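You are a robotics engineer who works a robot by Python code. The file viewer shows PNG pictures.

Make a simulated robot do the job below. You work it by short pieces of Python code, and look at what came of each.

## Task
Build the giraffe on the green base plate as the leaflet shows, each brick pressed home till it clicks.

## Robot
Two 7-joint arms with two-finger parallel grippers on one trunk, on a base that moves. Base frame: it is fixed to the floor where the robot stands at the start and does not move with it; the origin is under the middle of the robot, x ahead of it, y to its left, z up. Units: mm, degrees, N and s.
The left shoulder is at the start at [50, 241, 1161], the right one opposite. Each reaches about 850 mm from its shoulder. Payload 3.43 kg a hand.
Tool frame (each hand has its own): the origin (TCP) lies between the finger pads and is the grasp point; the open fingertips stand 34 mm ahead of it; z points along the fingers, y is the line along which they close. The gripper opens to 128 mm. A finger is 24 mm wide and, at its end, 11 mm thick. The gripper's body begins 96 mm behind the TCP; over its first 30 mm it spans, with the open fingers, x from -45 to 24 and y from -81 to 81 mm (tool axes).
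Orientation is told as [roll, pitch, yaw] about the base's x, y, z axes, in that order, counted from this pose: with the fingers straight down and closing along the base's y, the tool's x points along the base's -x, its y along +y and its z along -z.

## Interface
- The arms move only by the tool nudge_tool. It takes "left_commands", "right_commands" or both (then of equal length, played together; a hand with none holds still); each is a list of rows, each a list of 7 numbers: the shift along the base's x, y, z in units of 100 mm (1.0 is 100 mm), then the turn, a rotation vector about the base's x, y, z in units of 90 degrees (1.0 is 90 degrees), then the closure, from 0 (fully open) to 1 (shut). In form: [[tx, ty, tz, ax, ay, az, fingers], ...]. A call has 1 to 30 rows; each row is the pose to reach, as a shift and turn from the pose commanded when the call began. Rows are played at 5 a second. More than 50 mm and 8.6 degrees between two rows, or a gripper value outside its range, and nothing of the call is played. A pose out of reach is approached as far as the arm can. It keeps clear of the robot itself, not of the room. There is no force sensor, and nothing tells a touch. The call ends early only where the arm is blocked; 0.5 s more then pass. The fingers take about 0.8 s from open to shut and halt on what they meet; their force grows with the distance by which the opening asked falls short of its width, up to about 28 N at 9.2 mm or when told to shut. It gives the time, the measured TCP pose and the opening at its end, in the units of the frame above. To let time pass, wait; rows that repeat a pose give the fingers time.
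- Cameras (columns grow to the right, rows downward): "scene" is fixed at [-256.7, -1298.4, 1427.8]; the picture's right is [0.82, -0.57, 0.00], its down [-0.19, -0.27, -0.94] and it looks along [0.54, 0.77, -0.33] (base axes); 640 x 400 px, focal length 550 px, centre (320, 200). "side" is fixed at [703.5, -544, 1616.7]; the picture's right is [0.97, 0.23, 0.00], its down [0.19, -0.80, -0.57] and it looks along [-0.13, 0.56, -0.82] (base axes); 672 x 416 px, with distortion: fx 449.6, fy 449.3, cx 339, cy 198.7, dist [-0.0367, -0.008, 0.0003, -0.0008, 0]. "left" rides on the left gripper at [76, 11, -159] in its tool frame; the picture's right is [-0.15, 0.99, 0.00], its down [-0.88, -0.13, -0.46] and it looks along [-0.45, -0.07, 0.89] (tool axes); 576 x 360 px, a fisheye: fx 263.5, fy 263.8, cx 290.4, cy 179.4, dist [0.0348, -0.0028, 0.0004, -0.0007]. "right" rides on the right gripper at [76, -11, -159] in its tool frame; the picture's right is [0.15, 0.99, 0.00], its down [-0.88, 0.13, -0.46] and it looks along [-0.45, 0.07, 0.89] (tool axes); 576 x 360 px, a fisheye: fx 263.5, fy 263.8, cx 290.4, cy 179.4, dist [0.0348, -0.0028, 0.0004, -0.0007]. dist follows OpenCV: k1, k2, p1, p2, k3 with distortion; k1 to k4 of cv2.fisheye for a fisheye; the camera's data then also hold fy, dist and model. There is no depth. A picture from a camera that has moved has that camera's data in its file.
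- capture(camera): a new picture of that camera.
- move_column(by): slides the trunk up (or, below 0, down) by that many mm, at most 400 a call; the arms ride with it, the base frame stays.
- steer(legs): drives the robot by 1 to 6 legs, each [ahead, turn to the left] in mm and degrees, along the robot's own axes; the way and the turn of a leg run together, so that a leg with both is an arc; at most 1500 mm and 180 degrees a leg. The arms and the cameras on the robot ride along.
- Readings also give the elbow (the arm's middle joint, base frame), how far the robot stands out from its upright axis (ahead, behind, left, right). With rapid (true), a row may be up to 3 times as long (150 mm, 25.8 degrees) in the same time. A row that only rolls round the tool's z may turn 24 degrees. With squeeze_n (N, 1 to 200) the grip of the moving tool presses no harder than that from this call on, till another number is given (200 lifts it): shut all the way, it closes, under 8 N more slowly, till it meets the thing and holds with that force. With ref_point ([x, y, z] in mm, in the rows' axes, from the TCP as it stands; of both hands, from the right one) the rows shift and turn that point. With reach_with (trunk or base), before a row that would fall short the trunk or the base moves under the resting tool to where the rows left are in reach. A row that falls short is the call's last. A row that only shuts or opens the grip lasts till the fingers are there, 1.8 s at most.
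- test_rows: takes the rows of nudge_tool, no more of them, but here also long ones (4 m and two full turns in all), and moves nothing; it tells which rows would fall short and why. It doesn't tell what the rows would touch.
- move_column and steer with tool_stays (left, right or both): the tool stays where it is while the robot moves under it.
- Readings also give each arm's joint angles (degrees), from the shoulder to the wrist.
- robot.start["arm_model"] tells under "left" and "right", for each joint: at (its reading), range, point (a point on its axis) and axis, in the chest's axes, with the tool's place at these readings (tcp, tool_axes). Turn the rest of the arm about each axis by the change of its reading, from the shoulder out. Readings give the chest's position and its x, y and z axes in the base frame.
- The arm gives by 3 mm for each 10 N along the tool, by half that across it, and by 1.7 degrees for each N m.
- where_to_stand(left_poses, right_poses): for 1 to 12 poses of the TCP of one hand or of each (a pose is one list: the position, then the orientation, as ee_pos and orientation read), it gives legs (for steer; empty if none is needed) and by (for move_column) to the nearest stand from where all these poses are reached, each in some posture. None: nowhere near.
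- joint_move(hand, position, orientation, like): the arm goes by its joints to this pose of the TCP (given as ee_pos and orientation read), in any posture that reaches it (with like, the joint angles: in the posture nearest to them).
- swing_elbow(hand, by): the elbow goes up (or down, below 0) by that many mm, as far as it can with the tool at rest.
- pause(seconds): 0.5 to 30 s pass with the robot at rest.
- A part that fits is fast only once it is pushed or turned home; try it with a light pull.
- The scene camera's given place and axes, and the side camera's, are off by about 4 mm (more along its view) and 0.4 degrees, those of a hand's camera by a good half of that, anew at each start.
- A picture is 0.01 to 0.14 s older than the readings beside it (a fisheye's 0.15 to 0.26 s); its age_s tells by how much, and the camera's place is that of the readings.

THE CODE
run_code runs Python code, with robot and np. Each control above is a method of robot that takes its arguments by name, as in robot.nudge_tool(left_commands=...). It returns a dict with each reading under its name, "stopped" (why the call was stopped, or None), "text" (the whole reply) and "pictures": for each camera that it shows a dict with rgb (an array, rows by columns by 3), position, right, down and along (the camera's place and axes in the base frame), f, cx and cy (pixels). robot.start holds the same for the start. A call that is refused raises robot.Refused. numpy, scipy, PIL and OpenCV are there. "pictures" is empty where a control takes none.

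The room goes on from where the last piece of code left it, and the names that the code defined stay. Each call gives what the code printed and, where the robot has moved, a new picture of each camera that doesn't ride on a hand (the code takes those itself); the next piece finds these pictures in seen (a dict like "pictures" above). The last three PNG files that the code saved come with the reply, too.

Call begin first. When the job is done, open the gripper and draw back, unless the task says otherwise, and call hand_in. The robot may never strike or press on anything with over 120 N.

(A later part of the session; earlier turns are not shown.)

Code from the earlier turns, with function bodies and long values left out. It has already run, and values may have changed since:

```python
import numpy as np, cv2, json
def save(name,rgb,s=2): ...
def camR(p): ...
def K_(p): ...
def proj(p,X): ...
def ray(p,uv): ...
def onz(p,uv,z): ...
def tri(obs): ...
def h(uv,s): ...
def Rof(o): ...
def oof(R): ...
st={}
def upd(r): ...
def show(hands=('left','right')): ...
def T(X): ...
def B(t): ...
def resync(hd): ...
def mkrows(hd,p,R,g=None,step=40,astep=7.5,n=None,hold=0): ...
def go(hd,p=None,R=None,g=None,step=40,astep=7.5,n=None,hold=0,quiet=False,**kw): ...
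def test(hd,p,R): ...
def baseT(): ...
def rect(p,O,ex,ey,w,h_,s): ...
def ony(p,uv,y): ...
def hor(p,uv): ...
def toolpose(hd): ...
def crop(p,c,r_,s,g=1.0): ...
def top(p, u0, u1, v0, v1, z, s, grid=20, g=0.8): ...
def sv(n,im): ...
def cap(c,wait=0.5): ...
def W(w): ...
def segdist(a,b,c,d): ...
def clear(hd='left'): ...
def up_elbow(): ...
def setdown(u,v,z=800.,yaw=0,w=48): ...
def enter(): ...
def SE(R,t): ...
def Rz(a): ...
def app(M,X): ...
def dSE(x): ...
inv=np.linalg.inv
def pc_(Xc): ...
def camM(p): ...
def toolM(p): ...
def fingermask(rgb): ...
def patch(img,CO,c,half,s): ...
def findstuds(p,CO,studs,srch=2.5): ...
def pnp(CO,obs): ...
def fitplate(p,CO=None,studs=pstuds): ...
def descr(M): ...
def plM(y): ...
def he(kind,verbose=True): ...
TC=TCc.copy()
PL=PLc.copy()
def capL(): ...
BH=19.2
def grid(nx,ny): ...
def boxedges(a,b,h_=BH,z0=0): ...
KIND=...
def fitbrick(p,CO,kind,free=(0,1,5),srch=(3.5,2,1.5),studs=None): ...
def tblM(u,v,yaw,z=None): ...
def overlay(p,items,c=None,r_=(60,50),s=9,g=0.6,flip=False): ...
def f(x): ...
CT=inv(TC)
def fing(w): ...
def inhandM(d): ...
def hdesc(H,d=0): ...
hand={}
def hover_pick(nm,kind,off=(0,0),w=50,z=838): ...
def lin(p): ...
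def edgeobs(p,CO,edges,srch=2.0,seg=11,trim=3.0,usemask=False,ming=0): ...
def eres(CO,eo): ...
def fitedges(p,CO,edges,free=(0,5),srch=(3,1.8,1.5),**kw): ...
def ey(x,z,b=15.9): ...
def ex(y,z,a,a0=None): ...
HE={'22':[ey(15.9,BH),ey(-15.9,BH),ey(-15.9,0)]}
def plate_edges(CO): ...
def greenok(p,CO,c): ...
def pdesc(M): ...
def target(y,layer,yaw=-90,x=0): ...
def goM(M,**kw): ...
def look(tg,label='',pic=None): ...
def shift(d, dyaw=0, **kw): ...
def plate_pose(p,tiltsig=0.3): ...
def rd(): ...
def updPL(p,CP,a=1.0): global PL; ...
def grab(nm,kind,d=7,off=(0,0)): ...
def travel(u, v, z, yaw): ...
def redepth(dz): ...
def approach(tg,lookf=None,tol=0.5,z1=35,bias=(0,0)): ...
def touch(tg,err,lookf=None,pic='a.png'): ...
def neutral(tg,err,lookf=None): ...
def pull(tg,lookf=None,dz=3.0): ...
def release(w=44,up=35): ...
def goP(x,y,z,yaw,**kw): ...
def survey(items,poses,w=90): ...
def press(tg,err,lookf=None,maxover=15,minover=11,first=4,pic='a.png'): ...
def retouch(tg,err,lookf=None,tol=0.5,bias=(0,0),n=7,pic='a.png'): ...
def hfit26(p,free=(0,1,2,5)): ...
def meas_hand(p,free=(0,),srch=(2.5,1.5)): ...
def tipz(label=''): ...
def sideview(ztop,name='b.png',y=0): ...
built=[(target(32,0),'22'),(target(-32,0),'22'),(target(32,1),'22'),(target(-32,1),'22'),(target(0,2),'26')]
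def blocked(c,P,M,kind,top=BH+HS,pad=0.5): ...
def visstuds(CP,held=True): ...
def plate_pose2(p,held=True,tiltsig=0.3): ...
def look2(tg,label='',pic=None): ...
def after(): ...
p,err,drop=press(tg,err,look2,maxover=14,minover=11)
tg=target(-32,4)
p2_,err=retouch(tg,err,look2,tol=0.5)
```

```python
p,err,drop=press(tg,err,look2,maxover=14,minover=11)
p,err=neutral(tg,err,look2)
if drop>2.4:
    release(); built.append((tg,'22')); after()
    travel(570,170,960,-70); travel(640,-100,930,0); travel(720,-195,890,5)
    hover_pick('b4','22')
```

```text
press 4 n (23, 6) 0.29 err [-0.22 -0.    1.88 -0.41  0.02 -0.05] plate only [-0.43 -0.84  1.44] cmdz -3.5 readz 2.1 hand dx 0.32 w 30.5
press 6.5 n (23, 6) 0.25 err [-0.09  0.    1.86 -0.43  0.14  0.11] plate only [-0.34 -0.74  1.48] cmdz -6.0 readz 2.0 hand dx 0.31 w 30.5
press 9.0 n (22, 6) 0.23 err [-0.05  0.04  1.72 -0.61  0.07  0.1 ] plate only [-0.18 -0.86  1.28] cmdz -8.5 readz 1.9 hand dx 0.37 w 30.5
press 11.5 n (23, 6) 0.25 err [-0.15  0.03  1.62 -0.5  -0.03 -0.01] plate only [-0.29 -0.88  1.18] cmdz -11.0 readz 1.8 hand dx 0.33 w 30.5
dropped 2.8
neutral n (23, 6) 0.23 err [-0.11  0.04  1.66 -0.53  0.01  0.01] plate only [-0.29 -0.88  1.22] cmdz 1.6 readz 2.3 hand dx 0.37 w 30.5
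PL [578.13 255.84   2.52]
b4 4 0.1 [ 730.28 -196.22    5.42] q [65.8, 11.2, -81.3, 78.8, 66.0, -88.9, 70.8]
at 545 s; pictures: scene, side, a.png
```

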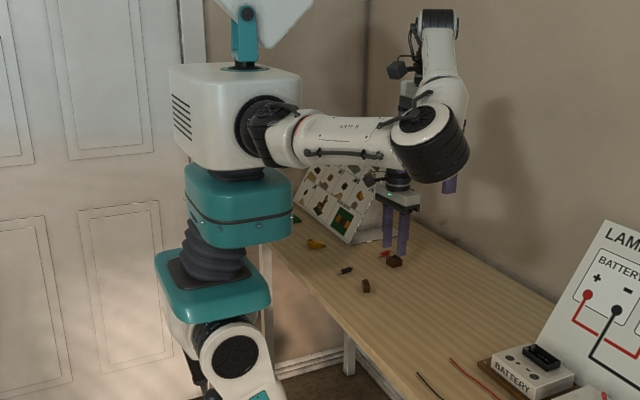

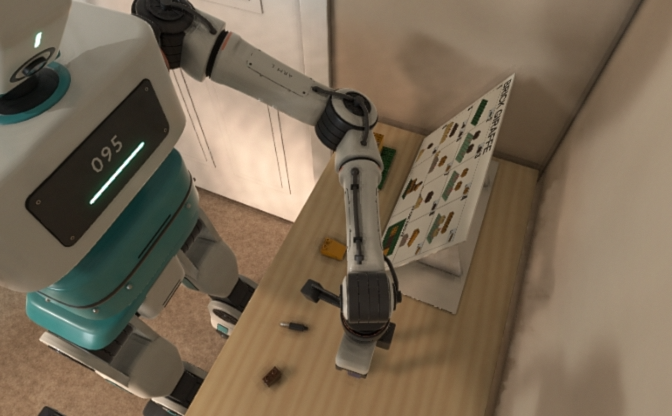

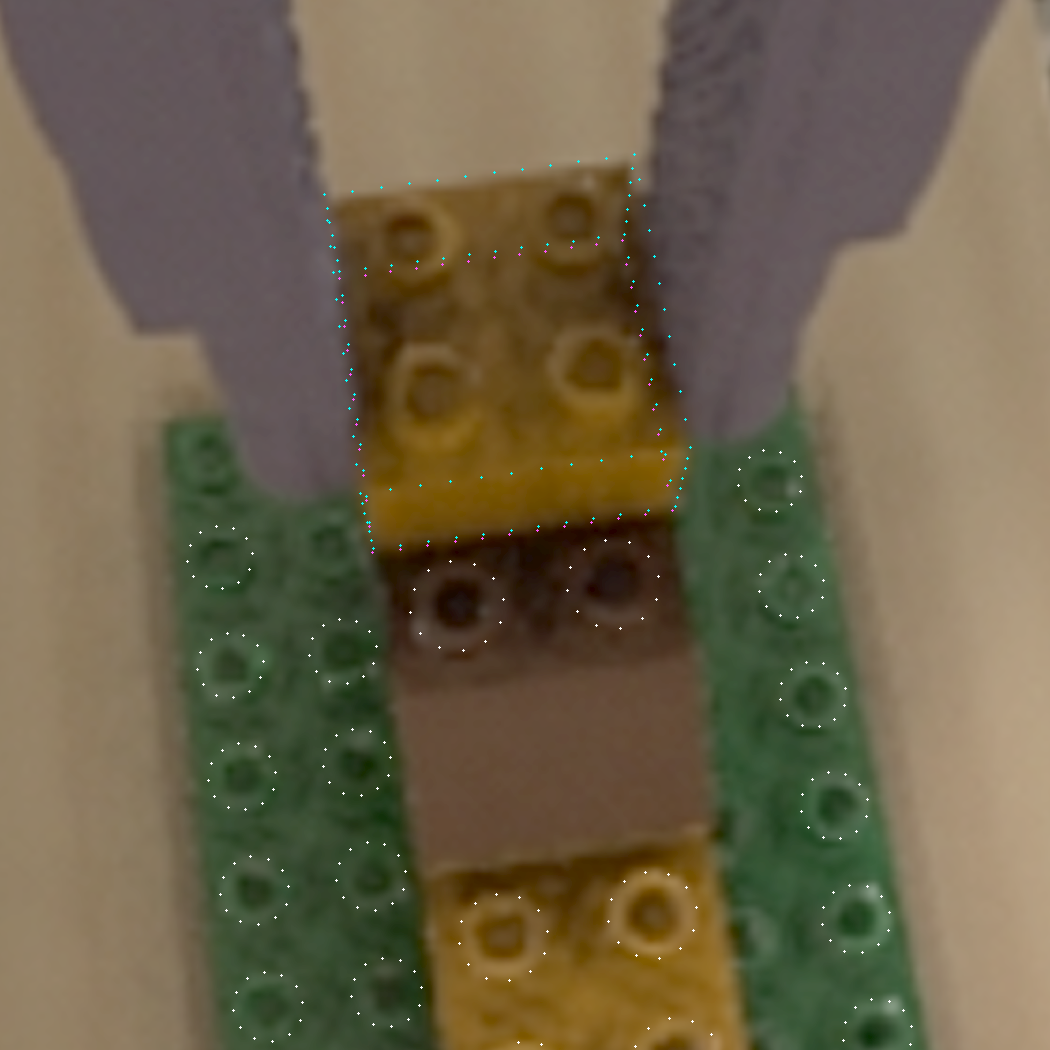

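```python
go('left',g=W(44),quiet=True,hold=1)
grab('b4','22',5.5)
tg=target(-32,5)
travel(680,-150,930,0); travel(560,130,965,-70)
p,err=approach(tg,look2,tol=0.5); p,err=touch(tg,err,look2)
p2_,err=retouch(tg,err,look2,tol=0.5)
```

```text
left T [ 728.99 -195.67  803.8 ] o [0.2, 0.1, -4.1] err [-1.18  0.76 -0.7 ] [ 0.21  0.09 -0.02] w 44.3 elbT [ 581.72   63.38 1074.1 ] q [63.2, 10.0, -82.4, 74.1, 63.9, -85.4, 68.8]
gripped w 30.6 d 5.2 [-1.18 -0.39  0.   -0.    0.   -0.25] [ 0.25  0.21 -0.37 -0.41  0.04  0.14]
lifted  w 30.6 [-1.19 -0.39  0.   -0.    0.   -0.25] [ 0.37  0.31 -0.19 -0.28 -0.06  0.02]
   free z,yaw [-0.51 -0.4  -1.94  0.    0.   -0.36] [ 0.04  0.   -0.11 -0.17  0.08  0.2 ]
high n (22, 6) 0.27 err [-0.6   1.31 36.01 -0.2  -0.18 -0.01] plate only [-0.86  0.08 36.14] cmdz 35.0 readz 34.6 hand dx -0.05 w 30.6
hover n (21, 6) 0.23 err [-0.01 -0.43  9.91 -0.37 -0.3   0.14] plate only [ 0.23 -1.53  9.33] cmdz 9.0 readz 9.4 hand dx 0.02 w 30.6
hover n (22, 6) 0.26 err [ 0.05 -0.56  8.76 -0.31 -0.23  0.12] plate only [ 0.2  -1.59  8.23] cmdz 7.3 readz 7.2 hand dx 0.01 w 30.6
hover n (19, 6) 0.28 err [ 0.35  0.05  7.07 -0.29 -0.21  0.07] plate only [ 0.28 -0.58  6.7 ] cmdz 6.4 readz 6.0 hand dx -0.29 w 30.6
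touch n (19, 6) 0.22 err [ 1.1   0.39  5.43 -0.41 -0.11  0.06] plate only [ 1.23 -0.81  4.69] cmdz 1.7 readz 4.6 hand dx -0.25 w 30.6
touch n (21, 6) 0.23 err [ 1.06  0.27  4.91 -0.33 -0.15  0.1 ] plate only [ 1.21 -0.86  4.28] cmdz 0.2 readz 4.5 hand dx -0.25 w 30.6
retouch n (21, 6) 0.19 err [-0.26 -0.37  3.78 -0.44 -0.33  0.08] plate only [ 0.1  -1.4   3.29] cmdz 0.2 readz 2.6 hand dx -0.28 w 30.6
at 564 s; pictures: scene, side, hand.png, a.png
```

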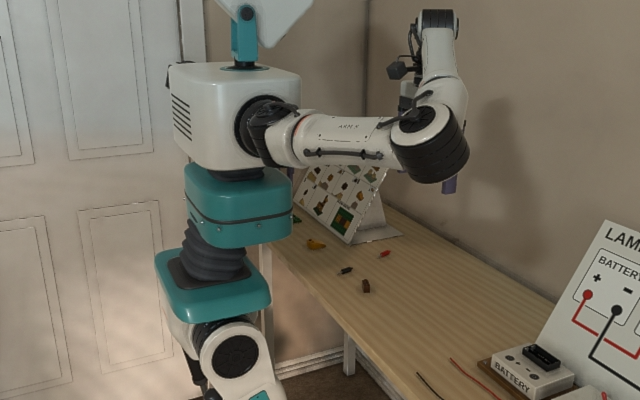

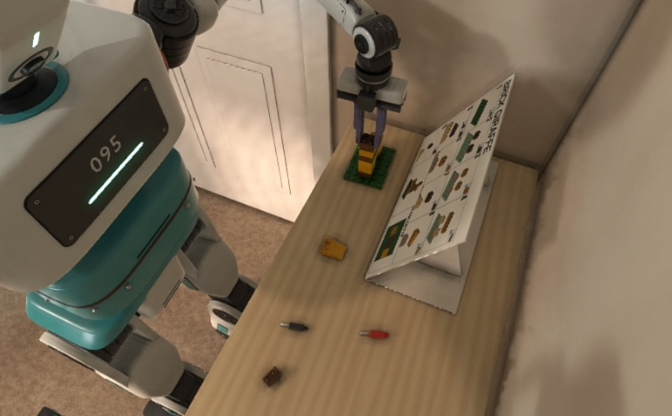

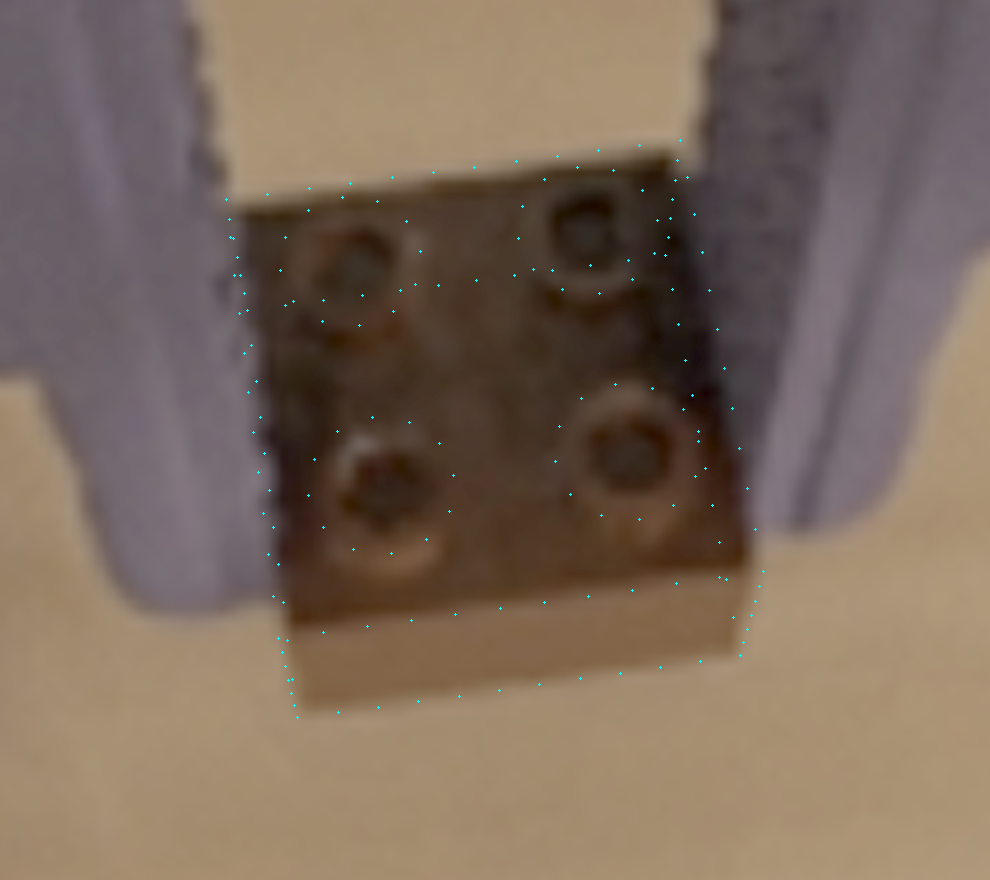

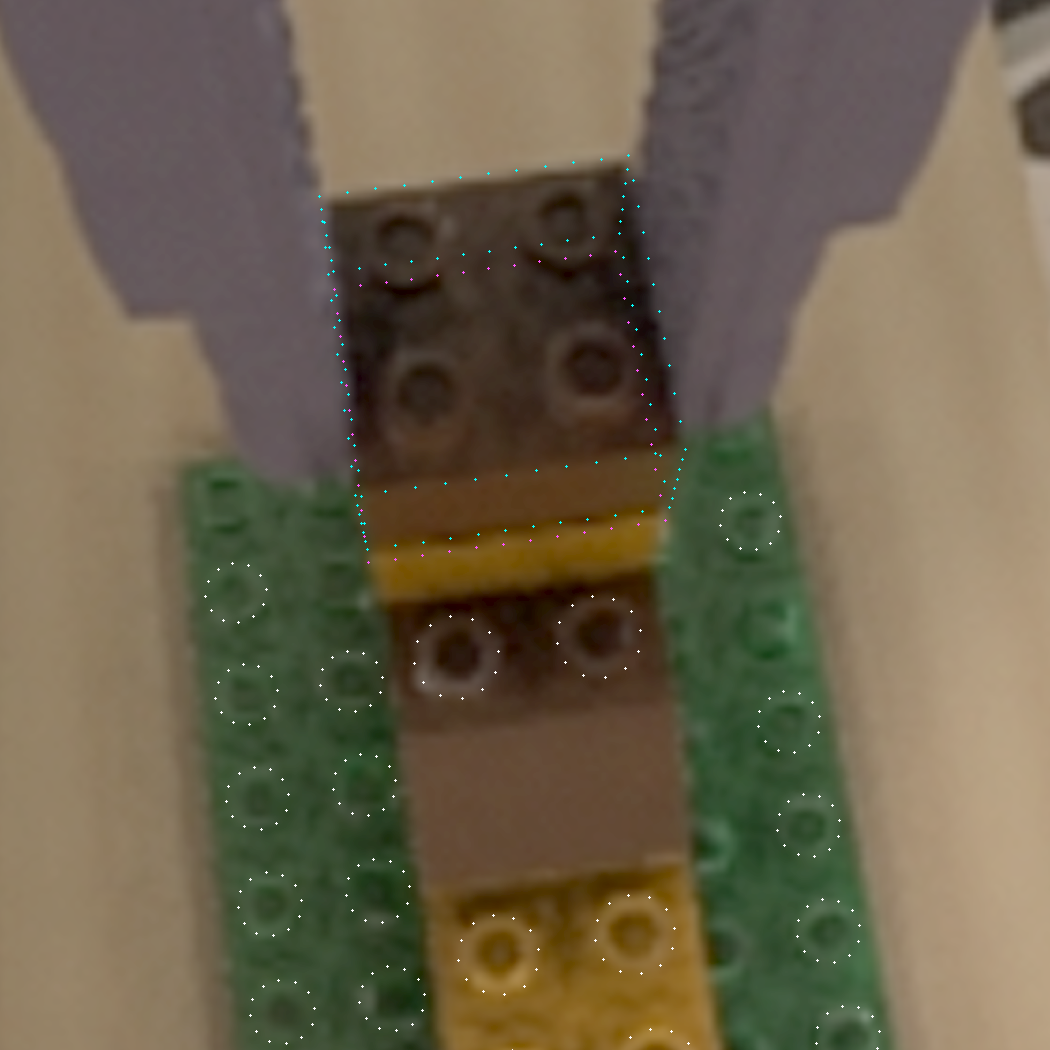

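```python
p,err,drop=press(tg,err,look2,maxover=14,minover=11)
p,err=neutral(tg,err,look2)
if drop>2.4:
    release(); built.append((tg,'22')); after(); pv=sideview(115,y=-15)
```

```text
press 4 n (21, 6) 0.25 err [-0.24 -0.38  0.84 -0.34 -0.14  0.04] plate only [-0.27 -1.56  0.27] cmdz -3.8 readz -0.1 hand dx 0.03 w 30.6
press 6.5 n (21, 6) 0.23 err [-0.23 -0.41  0.73 -0.33 -0.13  0.  ] plate only [-0.2  -1.49  0.13] cmdz -6.3 readz -0.1 hand dx 0.04 w 30.6
press 9.0 n (21, 6) 0.25 err [-0.18 -0.4   0.9  -0.32 -0.13  0.05] plate only [-0.05 -1.54  0.27] cmdz -8.8 readz -0.1 hand dx 0.05 w 30.6
press 11.5 n (21, 6) 0.25 err [-0.22 -0.36  0.98 -0.33 -0.11 -0.01] plate only [-0.13 -1.62  0.38] cmdz -11.3 readz -0.2 hand dx 0.04 w 30.6
dropped 2.8
neutral n (21, 6) 0.24 err [-0.27 -0.39  0.75 -0.36 -0.17  0.03] plate only [-0.34 -1.53  0.11] cmdz 1.0 readz -0.0 hand dx 0.04 w 30.6
PL [577.76 257.01   2.46]
Traceback (most recent call last):
  File "code42", line 10, in plate_pose
    r=least_squares(g,np.zeros(6)); CO=CO0@dSE(r.x)
  File "code42", line 9, in g
    r_=f(x); return np.r_[np.sign(r_)*np.sqrt(2*(np.sqrt(1+r_**2)-1)),x[3:5]/tiltsig,x[2]/3]
  File "code42", line 7, in f
    def f(x): return ((pc_(app(CO0@dSE(x),X))-uv)*w/0.12).ravel()
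                           ~~~^^^^^^^^^^^^^^
  File "code30", line 6, in app
    def app(M,X): return np.atleast_2d(X)@M[:3,:3].T+M[:3,3]
                         ~~~~~~~~~~~~~~~~^~~~~~~~~~~
ValueError: matmul: Input operand 1 has a mismatch in its core dimension 0, with gufunc signature (n?,k),(k,m?)->(n?,m?) (size 3 is different from 0)
at 577 s; pictures: scene, side, a.png
```

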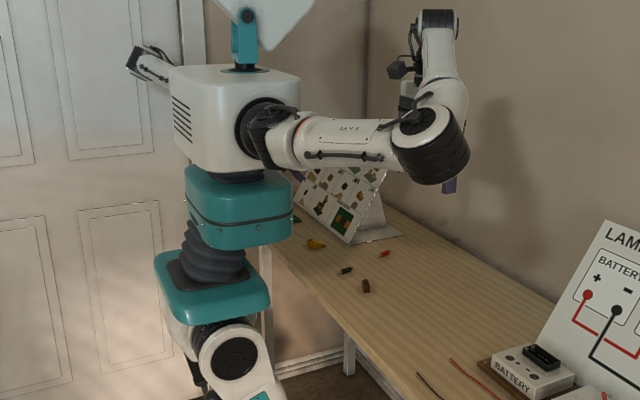

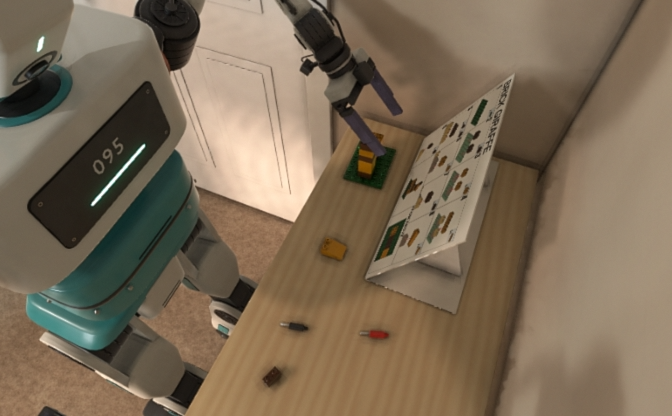

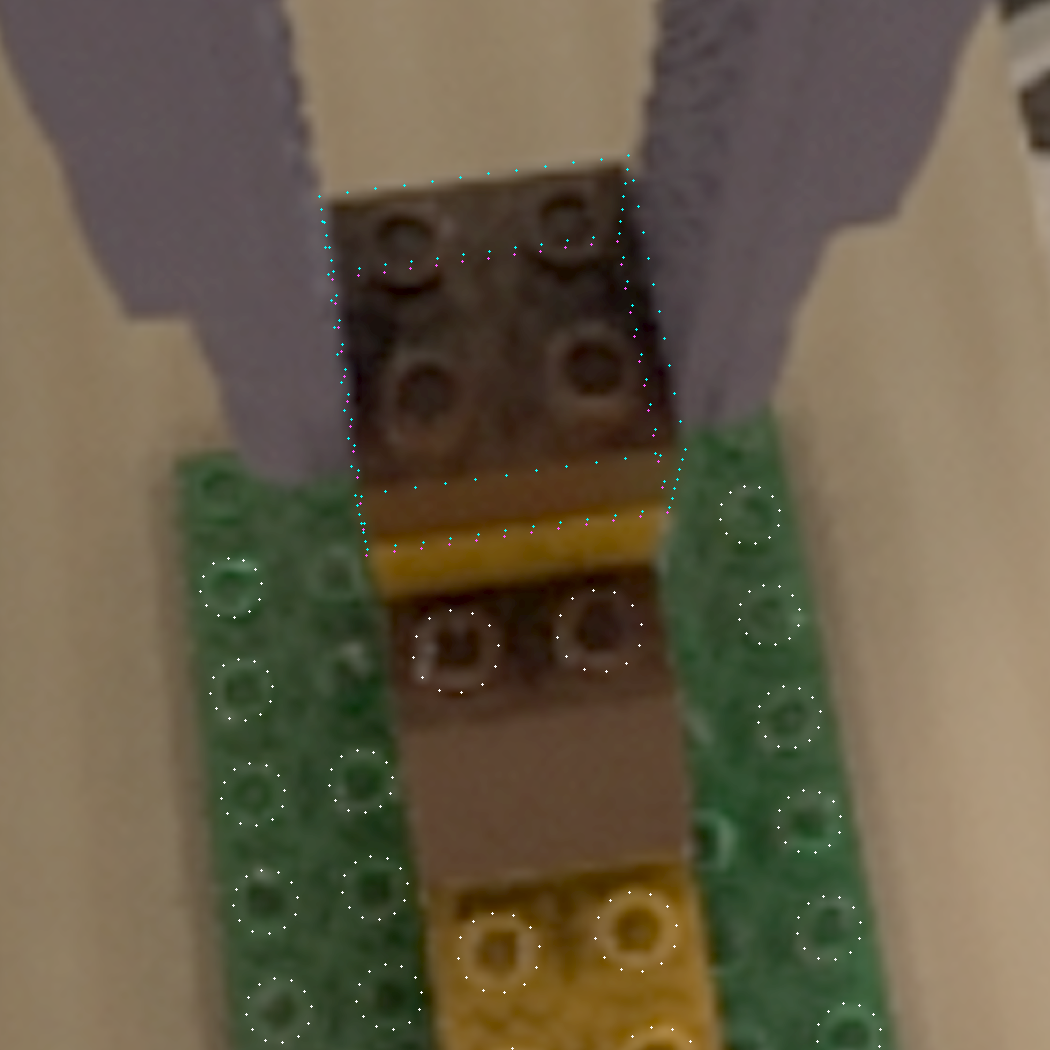

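```python
p=capL(); CP=inv(p['Mr'])@PL; print(T(st['left_elbow']),st['stands out'],st['left_joint angles'])
sv('b.png',crop(p,pc_(app(CP,[0,-10,90]))[0],(95,70),7,0.7)[0][::-1,::-1])
goP(0,-15,115+74,0)
travel(590,100,960,0); travel(585,0,890,0)
KIND['ys']['E']=np.array([ey(-23.9,BH),ey(-23.9,0),ey(-8,BH),ex(15.9,BH,-8,-23.9),ex(15.9,0,23.9),ex(-15.9,BH,-8,-23.9),ey(23.9,5),ey(23.9,0),((-8,15.9,BH),(23.9,15.9,5)),((-8,-15.9,BH),(23.9,-15.9,5)),ex(-15.9,0,23.9)],float)
HE['ys']=[ey(-23.9,BH),ey(-23.9,0)]
p,CO,e=hover_pick('ys','ys',off=(-8,0)); print(T(st['left_elbow']))
sv('a.png',overlay(p,[(CO,KIND['ys']['st'],KIND['ys']['E'])],r_=(50,50),s=10,flip=True))
```

```text
[ 207.13  315.11 1261.9 ] [379.0, 280.0, 587.0, 599.0] [59.4, 115.2, -89.7, 135.1, 47.8, -29.9, 47.7]
ys 2 0.03 [588.19   0.55   0.93] q [47.0, 54.9, -70.1, 127.1, 61.6, -91.0, 69.4]
[ 450.09  270.7  1080.1 ]
at 583 s; pictures: scene, side, b.png, a.png
```

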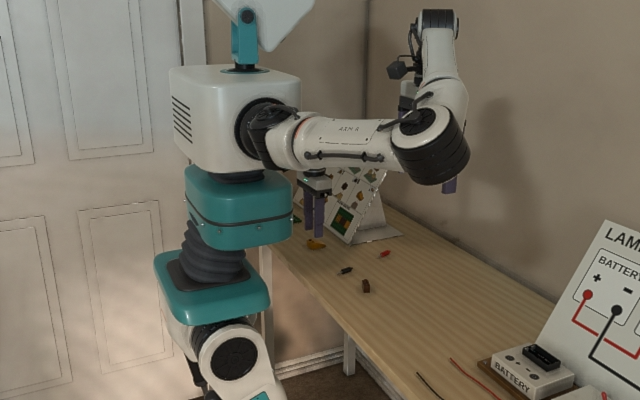

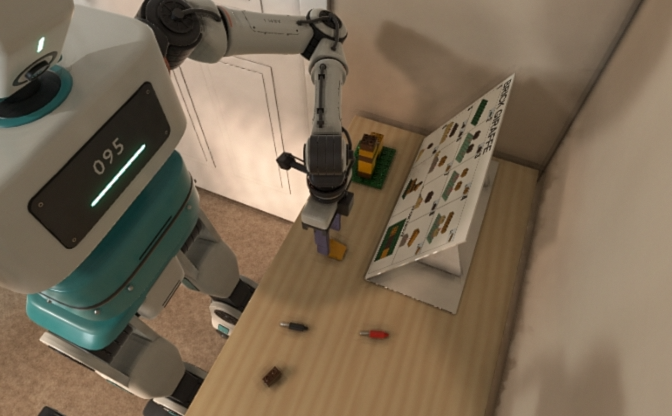

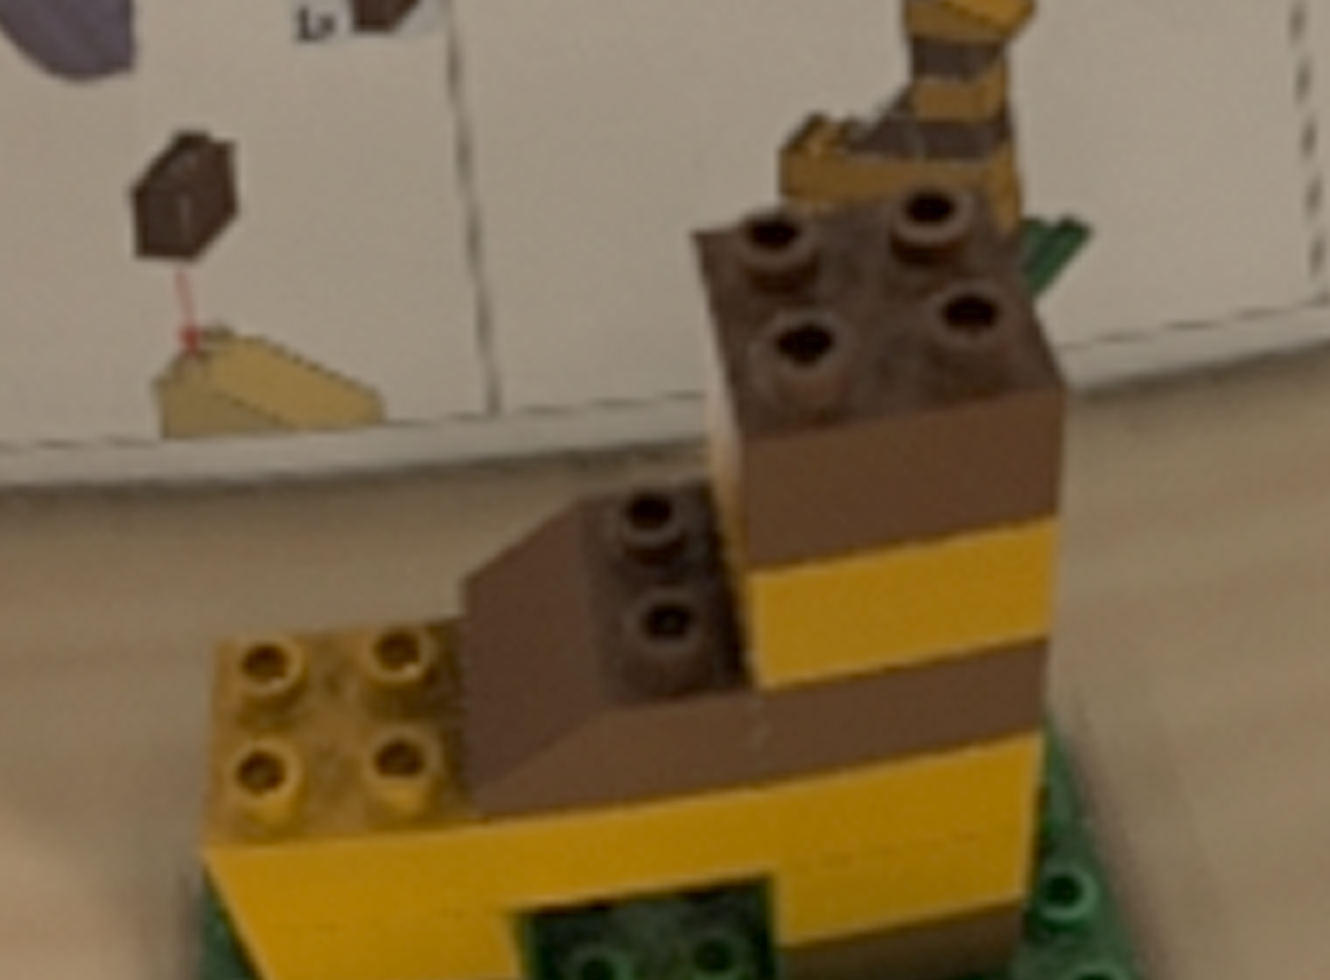

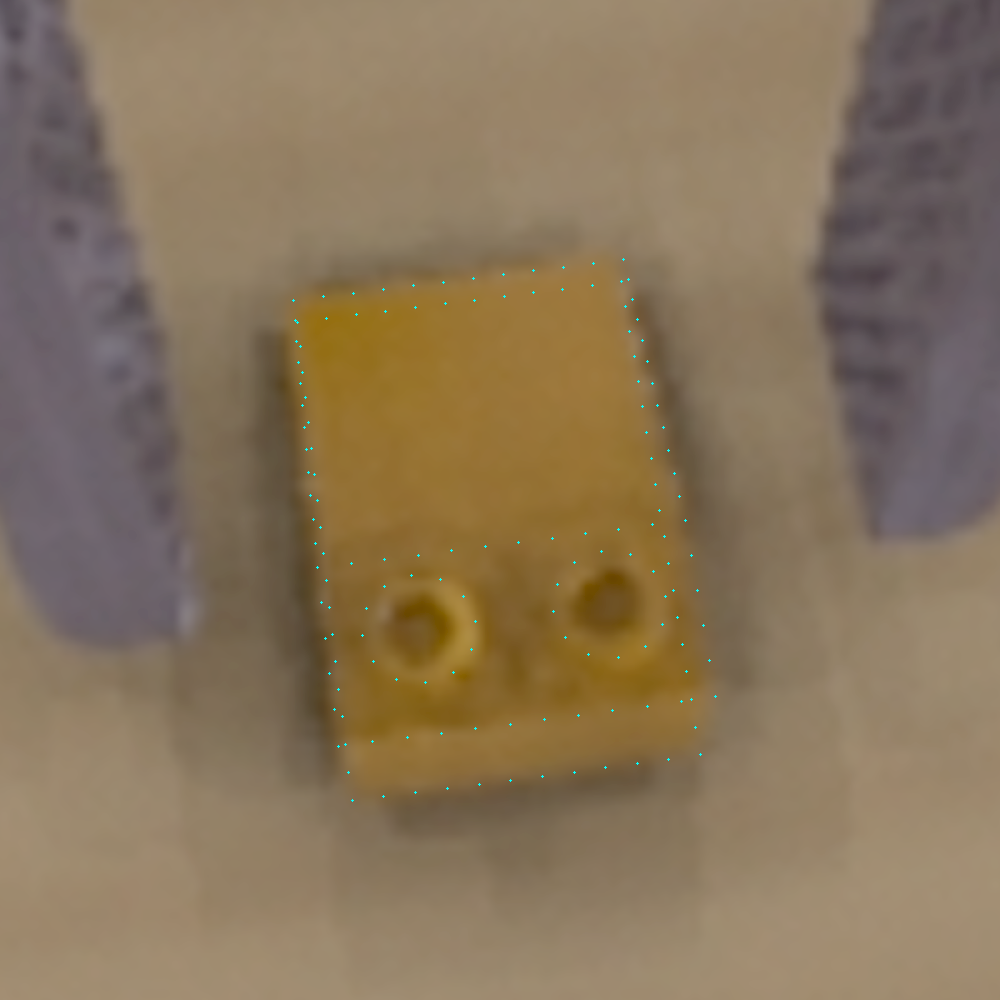

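```python
grab('ys','ys',5,off=(-8,0))
p=hand['p']; CO,obs,e=fitbrick(p,CT@hand['H'],'ys',free=(0,1)); print('rings',hdesc(TC@CO,hand['d']),e)
hand['H']=hand['H']@SE(np.eye(3),[-0.13,0,0])
```

```text
left T [579.74   0.09 802.7 ] o [0.1, 0.2, -8.4] err [-0.51 -0.25 -1.3 ] [0.13 0.18 0.17] w 50.7 elbT [ 444.36  268.62 1069.4 ] q [43.8, 54.0, -72.3, 123.4, 57.1, -87.0, 67.1]
gripped w 30.6 d 4.6 [ 9.84 -0.41  0.   -0.    0.   -0.25] [ 0.09 -0.11 -0.03  0.05]
lifted  w 30.6 [ 9.64 -0.4   0.   -0.    0.   -0.25] [-0.03 -0.1   0.06  0.08]
   free z,yaw [ 8.64 -0.4   3.16 -0.    0.   -0.39] [ 0.02 -0.02 -0.03  0.03]
rings [ 9.61 -0.15  0.   -0.    0.   -0.25] 0.43336956230944285
at 588 s; pictures: scene, side, hand.png
```

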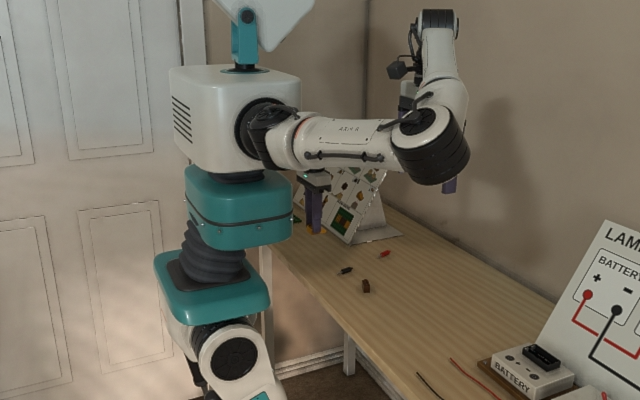

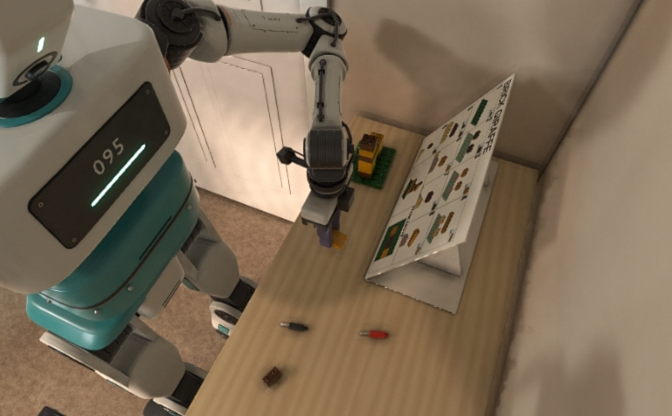

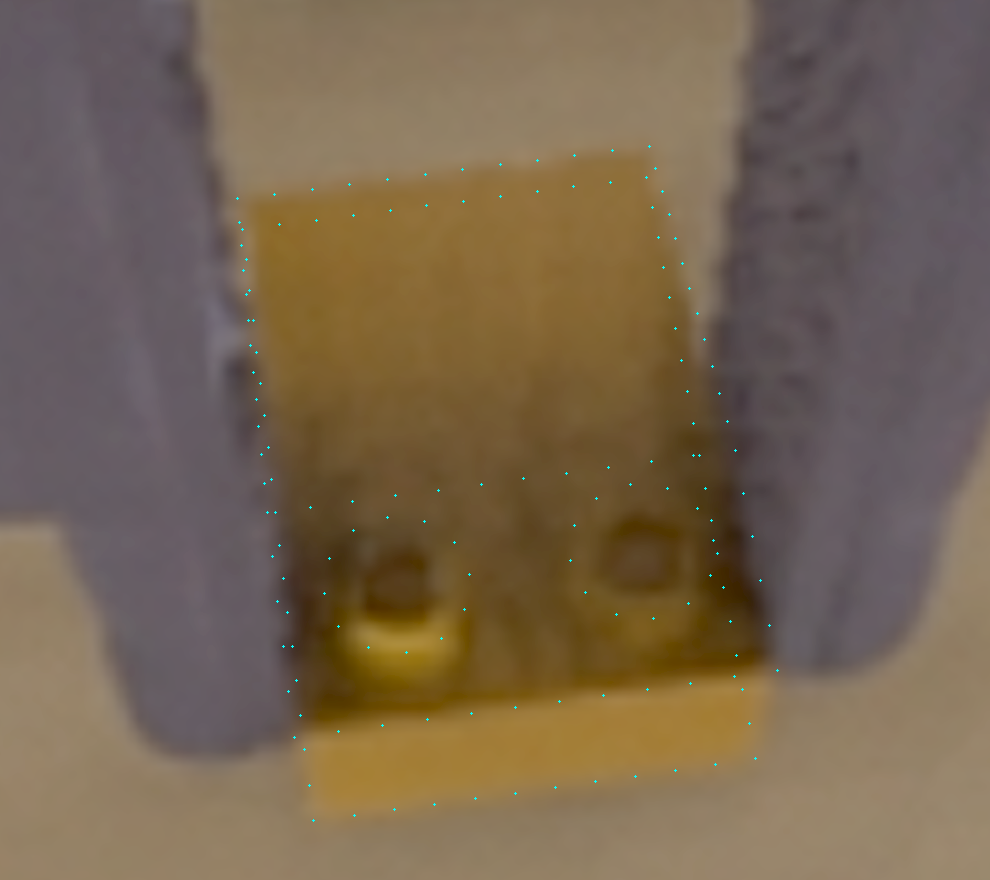

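```python
tg=target(-40,6); bias=(-0.2,-0.3)
travel(580,0,940,0); travel(560,120,985,-70)
p,err=approach(tg,look2,tol=0.5,bias=bias); p,err=touch(tg,err,look2)
p2_,err=retouch(tg,err,look2,tol=0.45,bias=bias)
```

```text
high n (20, 6) 0.30 err [-0.27  0.63 35.71 -0.06  0.07 -0.19] plate only [-0.52 -0.22 35.4 ] cmdz 35.0 readz 34.0 hand dx 0.22 w 30.6
hover n (21, 6) 0.29 err [-0.03  0.11  9.   -0.15 -0.05 -0.07] plate only [ 0.01 -1.01  8.32] cmdz 9.3 readz 8.2 hand dx 0.24 w 30.6
hover n (22, 6) 0.27 err [-0.02  0.03  8.16 -0.11 -0.02 -0.09] plate only [ 0.1  -1.19  7.46] cmdz 8.2 readz 8.5 hand dx 0.23 w 30.6
touch n (20, 6) 0.27 err [ 0.46  0.28  5.72 -0.38 -0.03  0.08] plate only [ 0.53 -0.92  5.04] cmdz 2.4 readz 4.4 hand dx 0.26 w 30.6
touch n (23, 6) 0.30 err [-0.09 -0.4   4.49 -0.21  0.02  0.05] plate only [-0.33 -1.74  3.91] cmdz 0.9 readz 2.7 hand dx 0.25 w 30.6
touch n (21, 6) 0.29 err [-0.07 -0.5   4.4  -0.13 -0.11  0.18] plate only [ 0.01 -1.81  3.68] cmdz -0.6 readz 2.6 hand dx 0.26 w 30.6
at 599 s; pictures: scene, side, a.png
```

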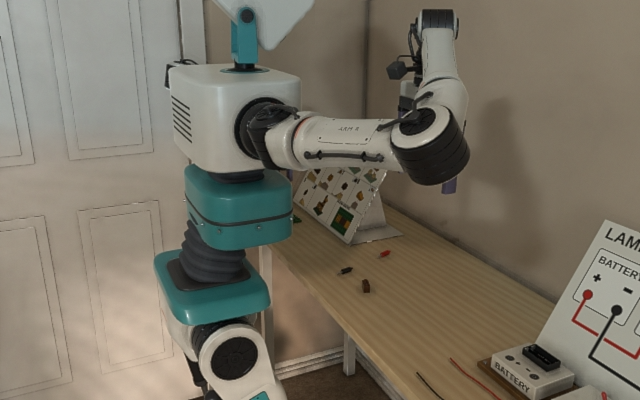

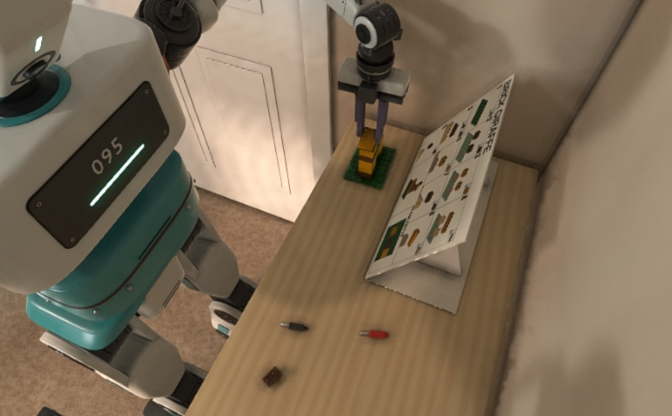

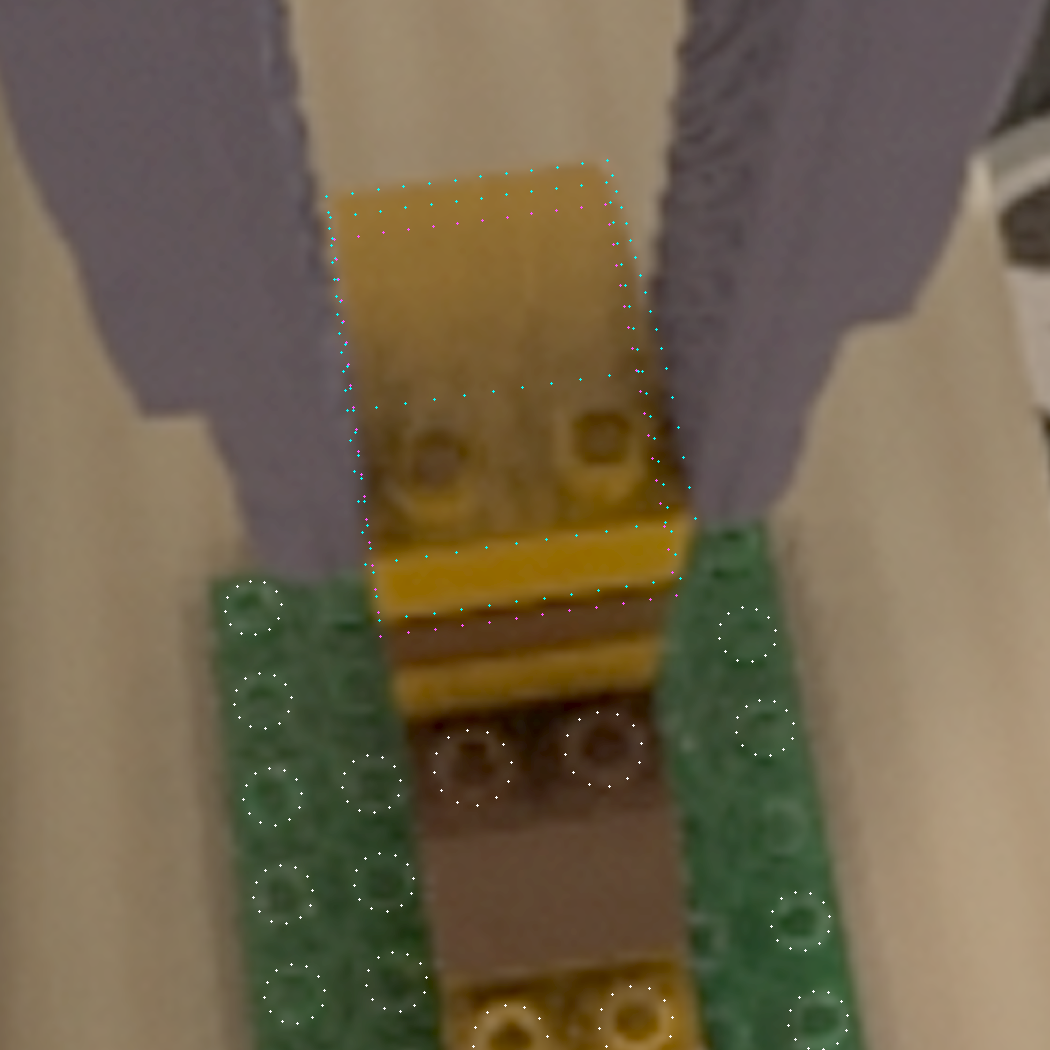

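```python
p,err,drop=press(tg,err,look2,maxover=13,minover=9,first=4)
p,err=neutral(tg,err,look2)
if drop>2.4:
    release(); built.append((tg,'ys')); after()
    travel(570,150,1000,-70); travel(600,-100,950,-30); travel(590,-275,890,-20)
    HE['12']=[ey(7.9,BH),ey(-7.9,BH),ey(-7.9,0)]
    p,CO,e=hover_pick('b12','12')
    sv('b.png',overlay(p,[(CO,KIND['12']['st'],KIND['12']['E'])],r_=(45,35),s=11,flip=True))
```

```text
press 4 n (22, 6) 0.32 err [-0.26 -0.39  1.53 -0.22 -0.2   0.12] plate only [-0.   -1.64  1.14] cmdz -4.6 readz 0.5 hand dx 0.22 w 30.6
press 6.5 n (21, 6) 0.29 err [-0.23 -0.45  1.35 -0.17 -0.19  0.11] plate only [-0.12 -1.77  0.92] cmdz -7.1 readz 0.5 hand dx 0.23 w 30.6
press 9.0 n (23, 6) 0.29 err [-0.13 -0.42  1.3  -0.23 -0.19  0.18] plate only [-0.12 -1.58  0.89] cmdz -9.6 readz 0.4 hand dx 0.22 w 30.6
dropped 3.1
neutral n (22, 6) 0.29 err [-0.19 -0.35  1.49 -0.27 -0.14  0.12] plate only [-0.12 -1.81  0.89] cmdz 1.3 readz 0.3 hand dx 0.22 w 30.6
PL [577.69 257.45   2.58]
b12 2 0.09 [ 589.32 -284.06  -21.32] q [64.4, 2.0, -89.3, 95.4, 64.5, -91.8, 72.5]
at 612 s; pictures: scene, side, a.png, b.png
```

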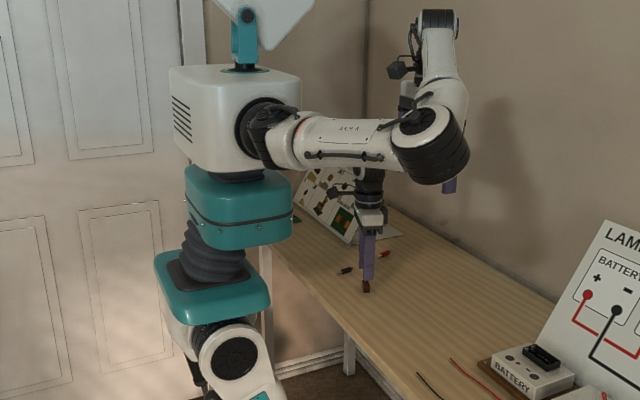

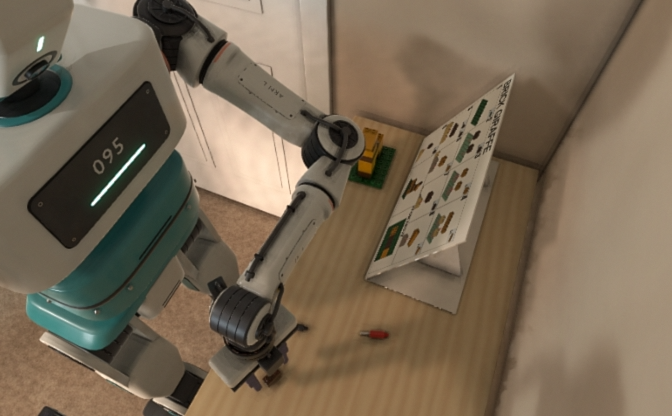

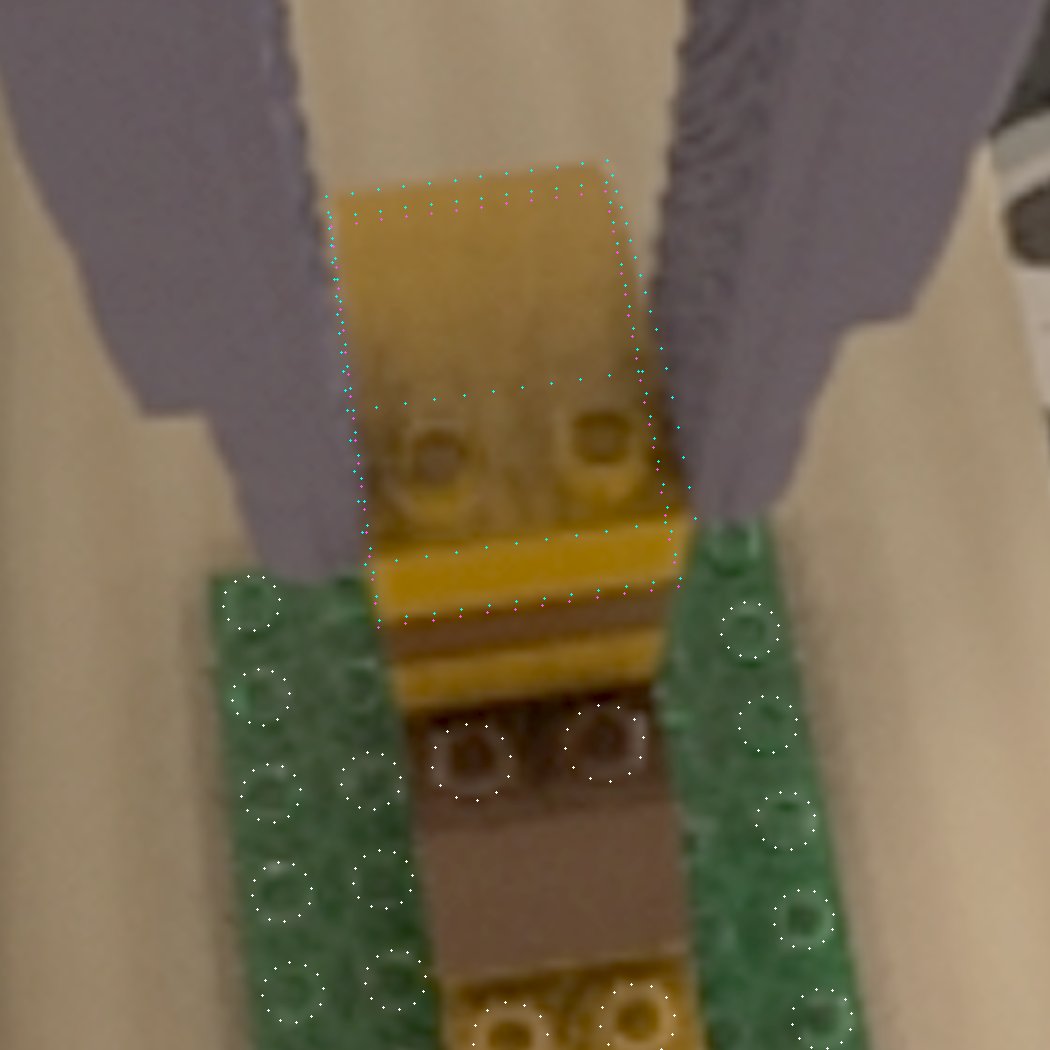

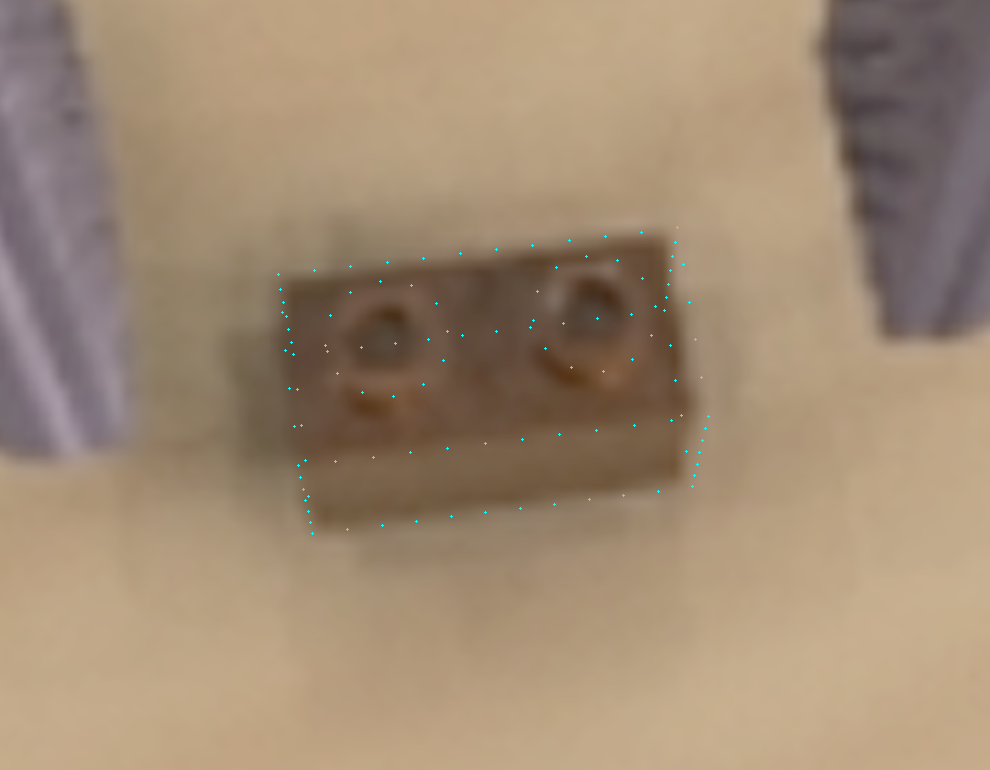

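```python
grab('b12','12',5)
```

```text
left T [ 587.68 -282.48  804.  ] o [-0.1, 0.0, -30.6] err [-1.35  1.83  0.  ] [-0.09  0.05  0.22] w 50.4 elbT [ 572.34   18.82 1056.1 ] q [61.5, 1.8, -92.0, 92.2, 61.4, -88.3, 70.1]
gripped w 30.4 d 5.0 [ 1.22 -0.4  -0.   -0.    0.   -0.25] [ 0.26  0.2  -0.25 -0.32  0.07  0.01]
lifted  w 30.4 [ 1.2  -0.4   0.   -0.    0.   -0.25] [ 0.29  0.23 -0.18 -0.19  0.01 -0.07]
   free z,yaw [ 2.12 -0.41 -2.4  -0.    0.   -0.45] [ 0.05  0.03 -0.18 -0.12  0.13  0.09]
at 617 s; pictures: scene, side, hand.png
```

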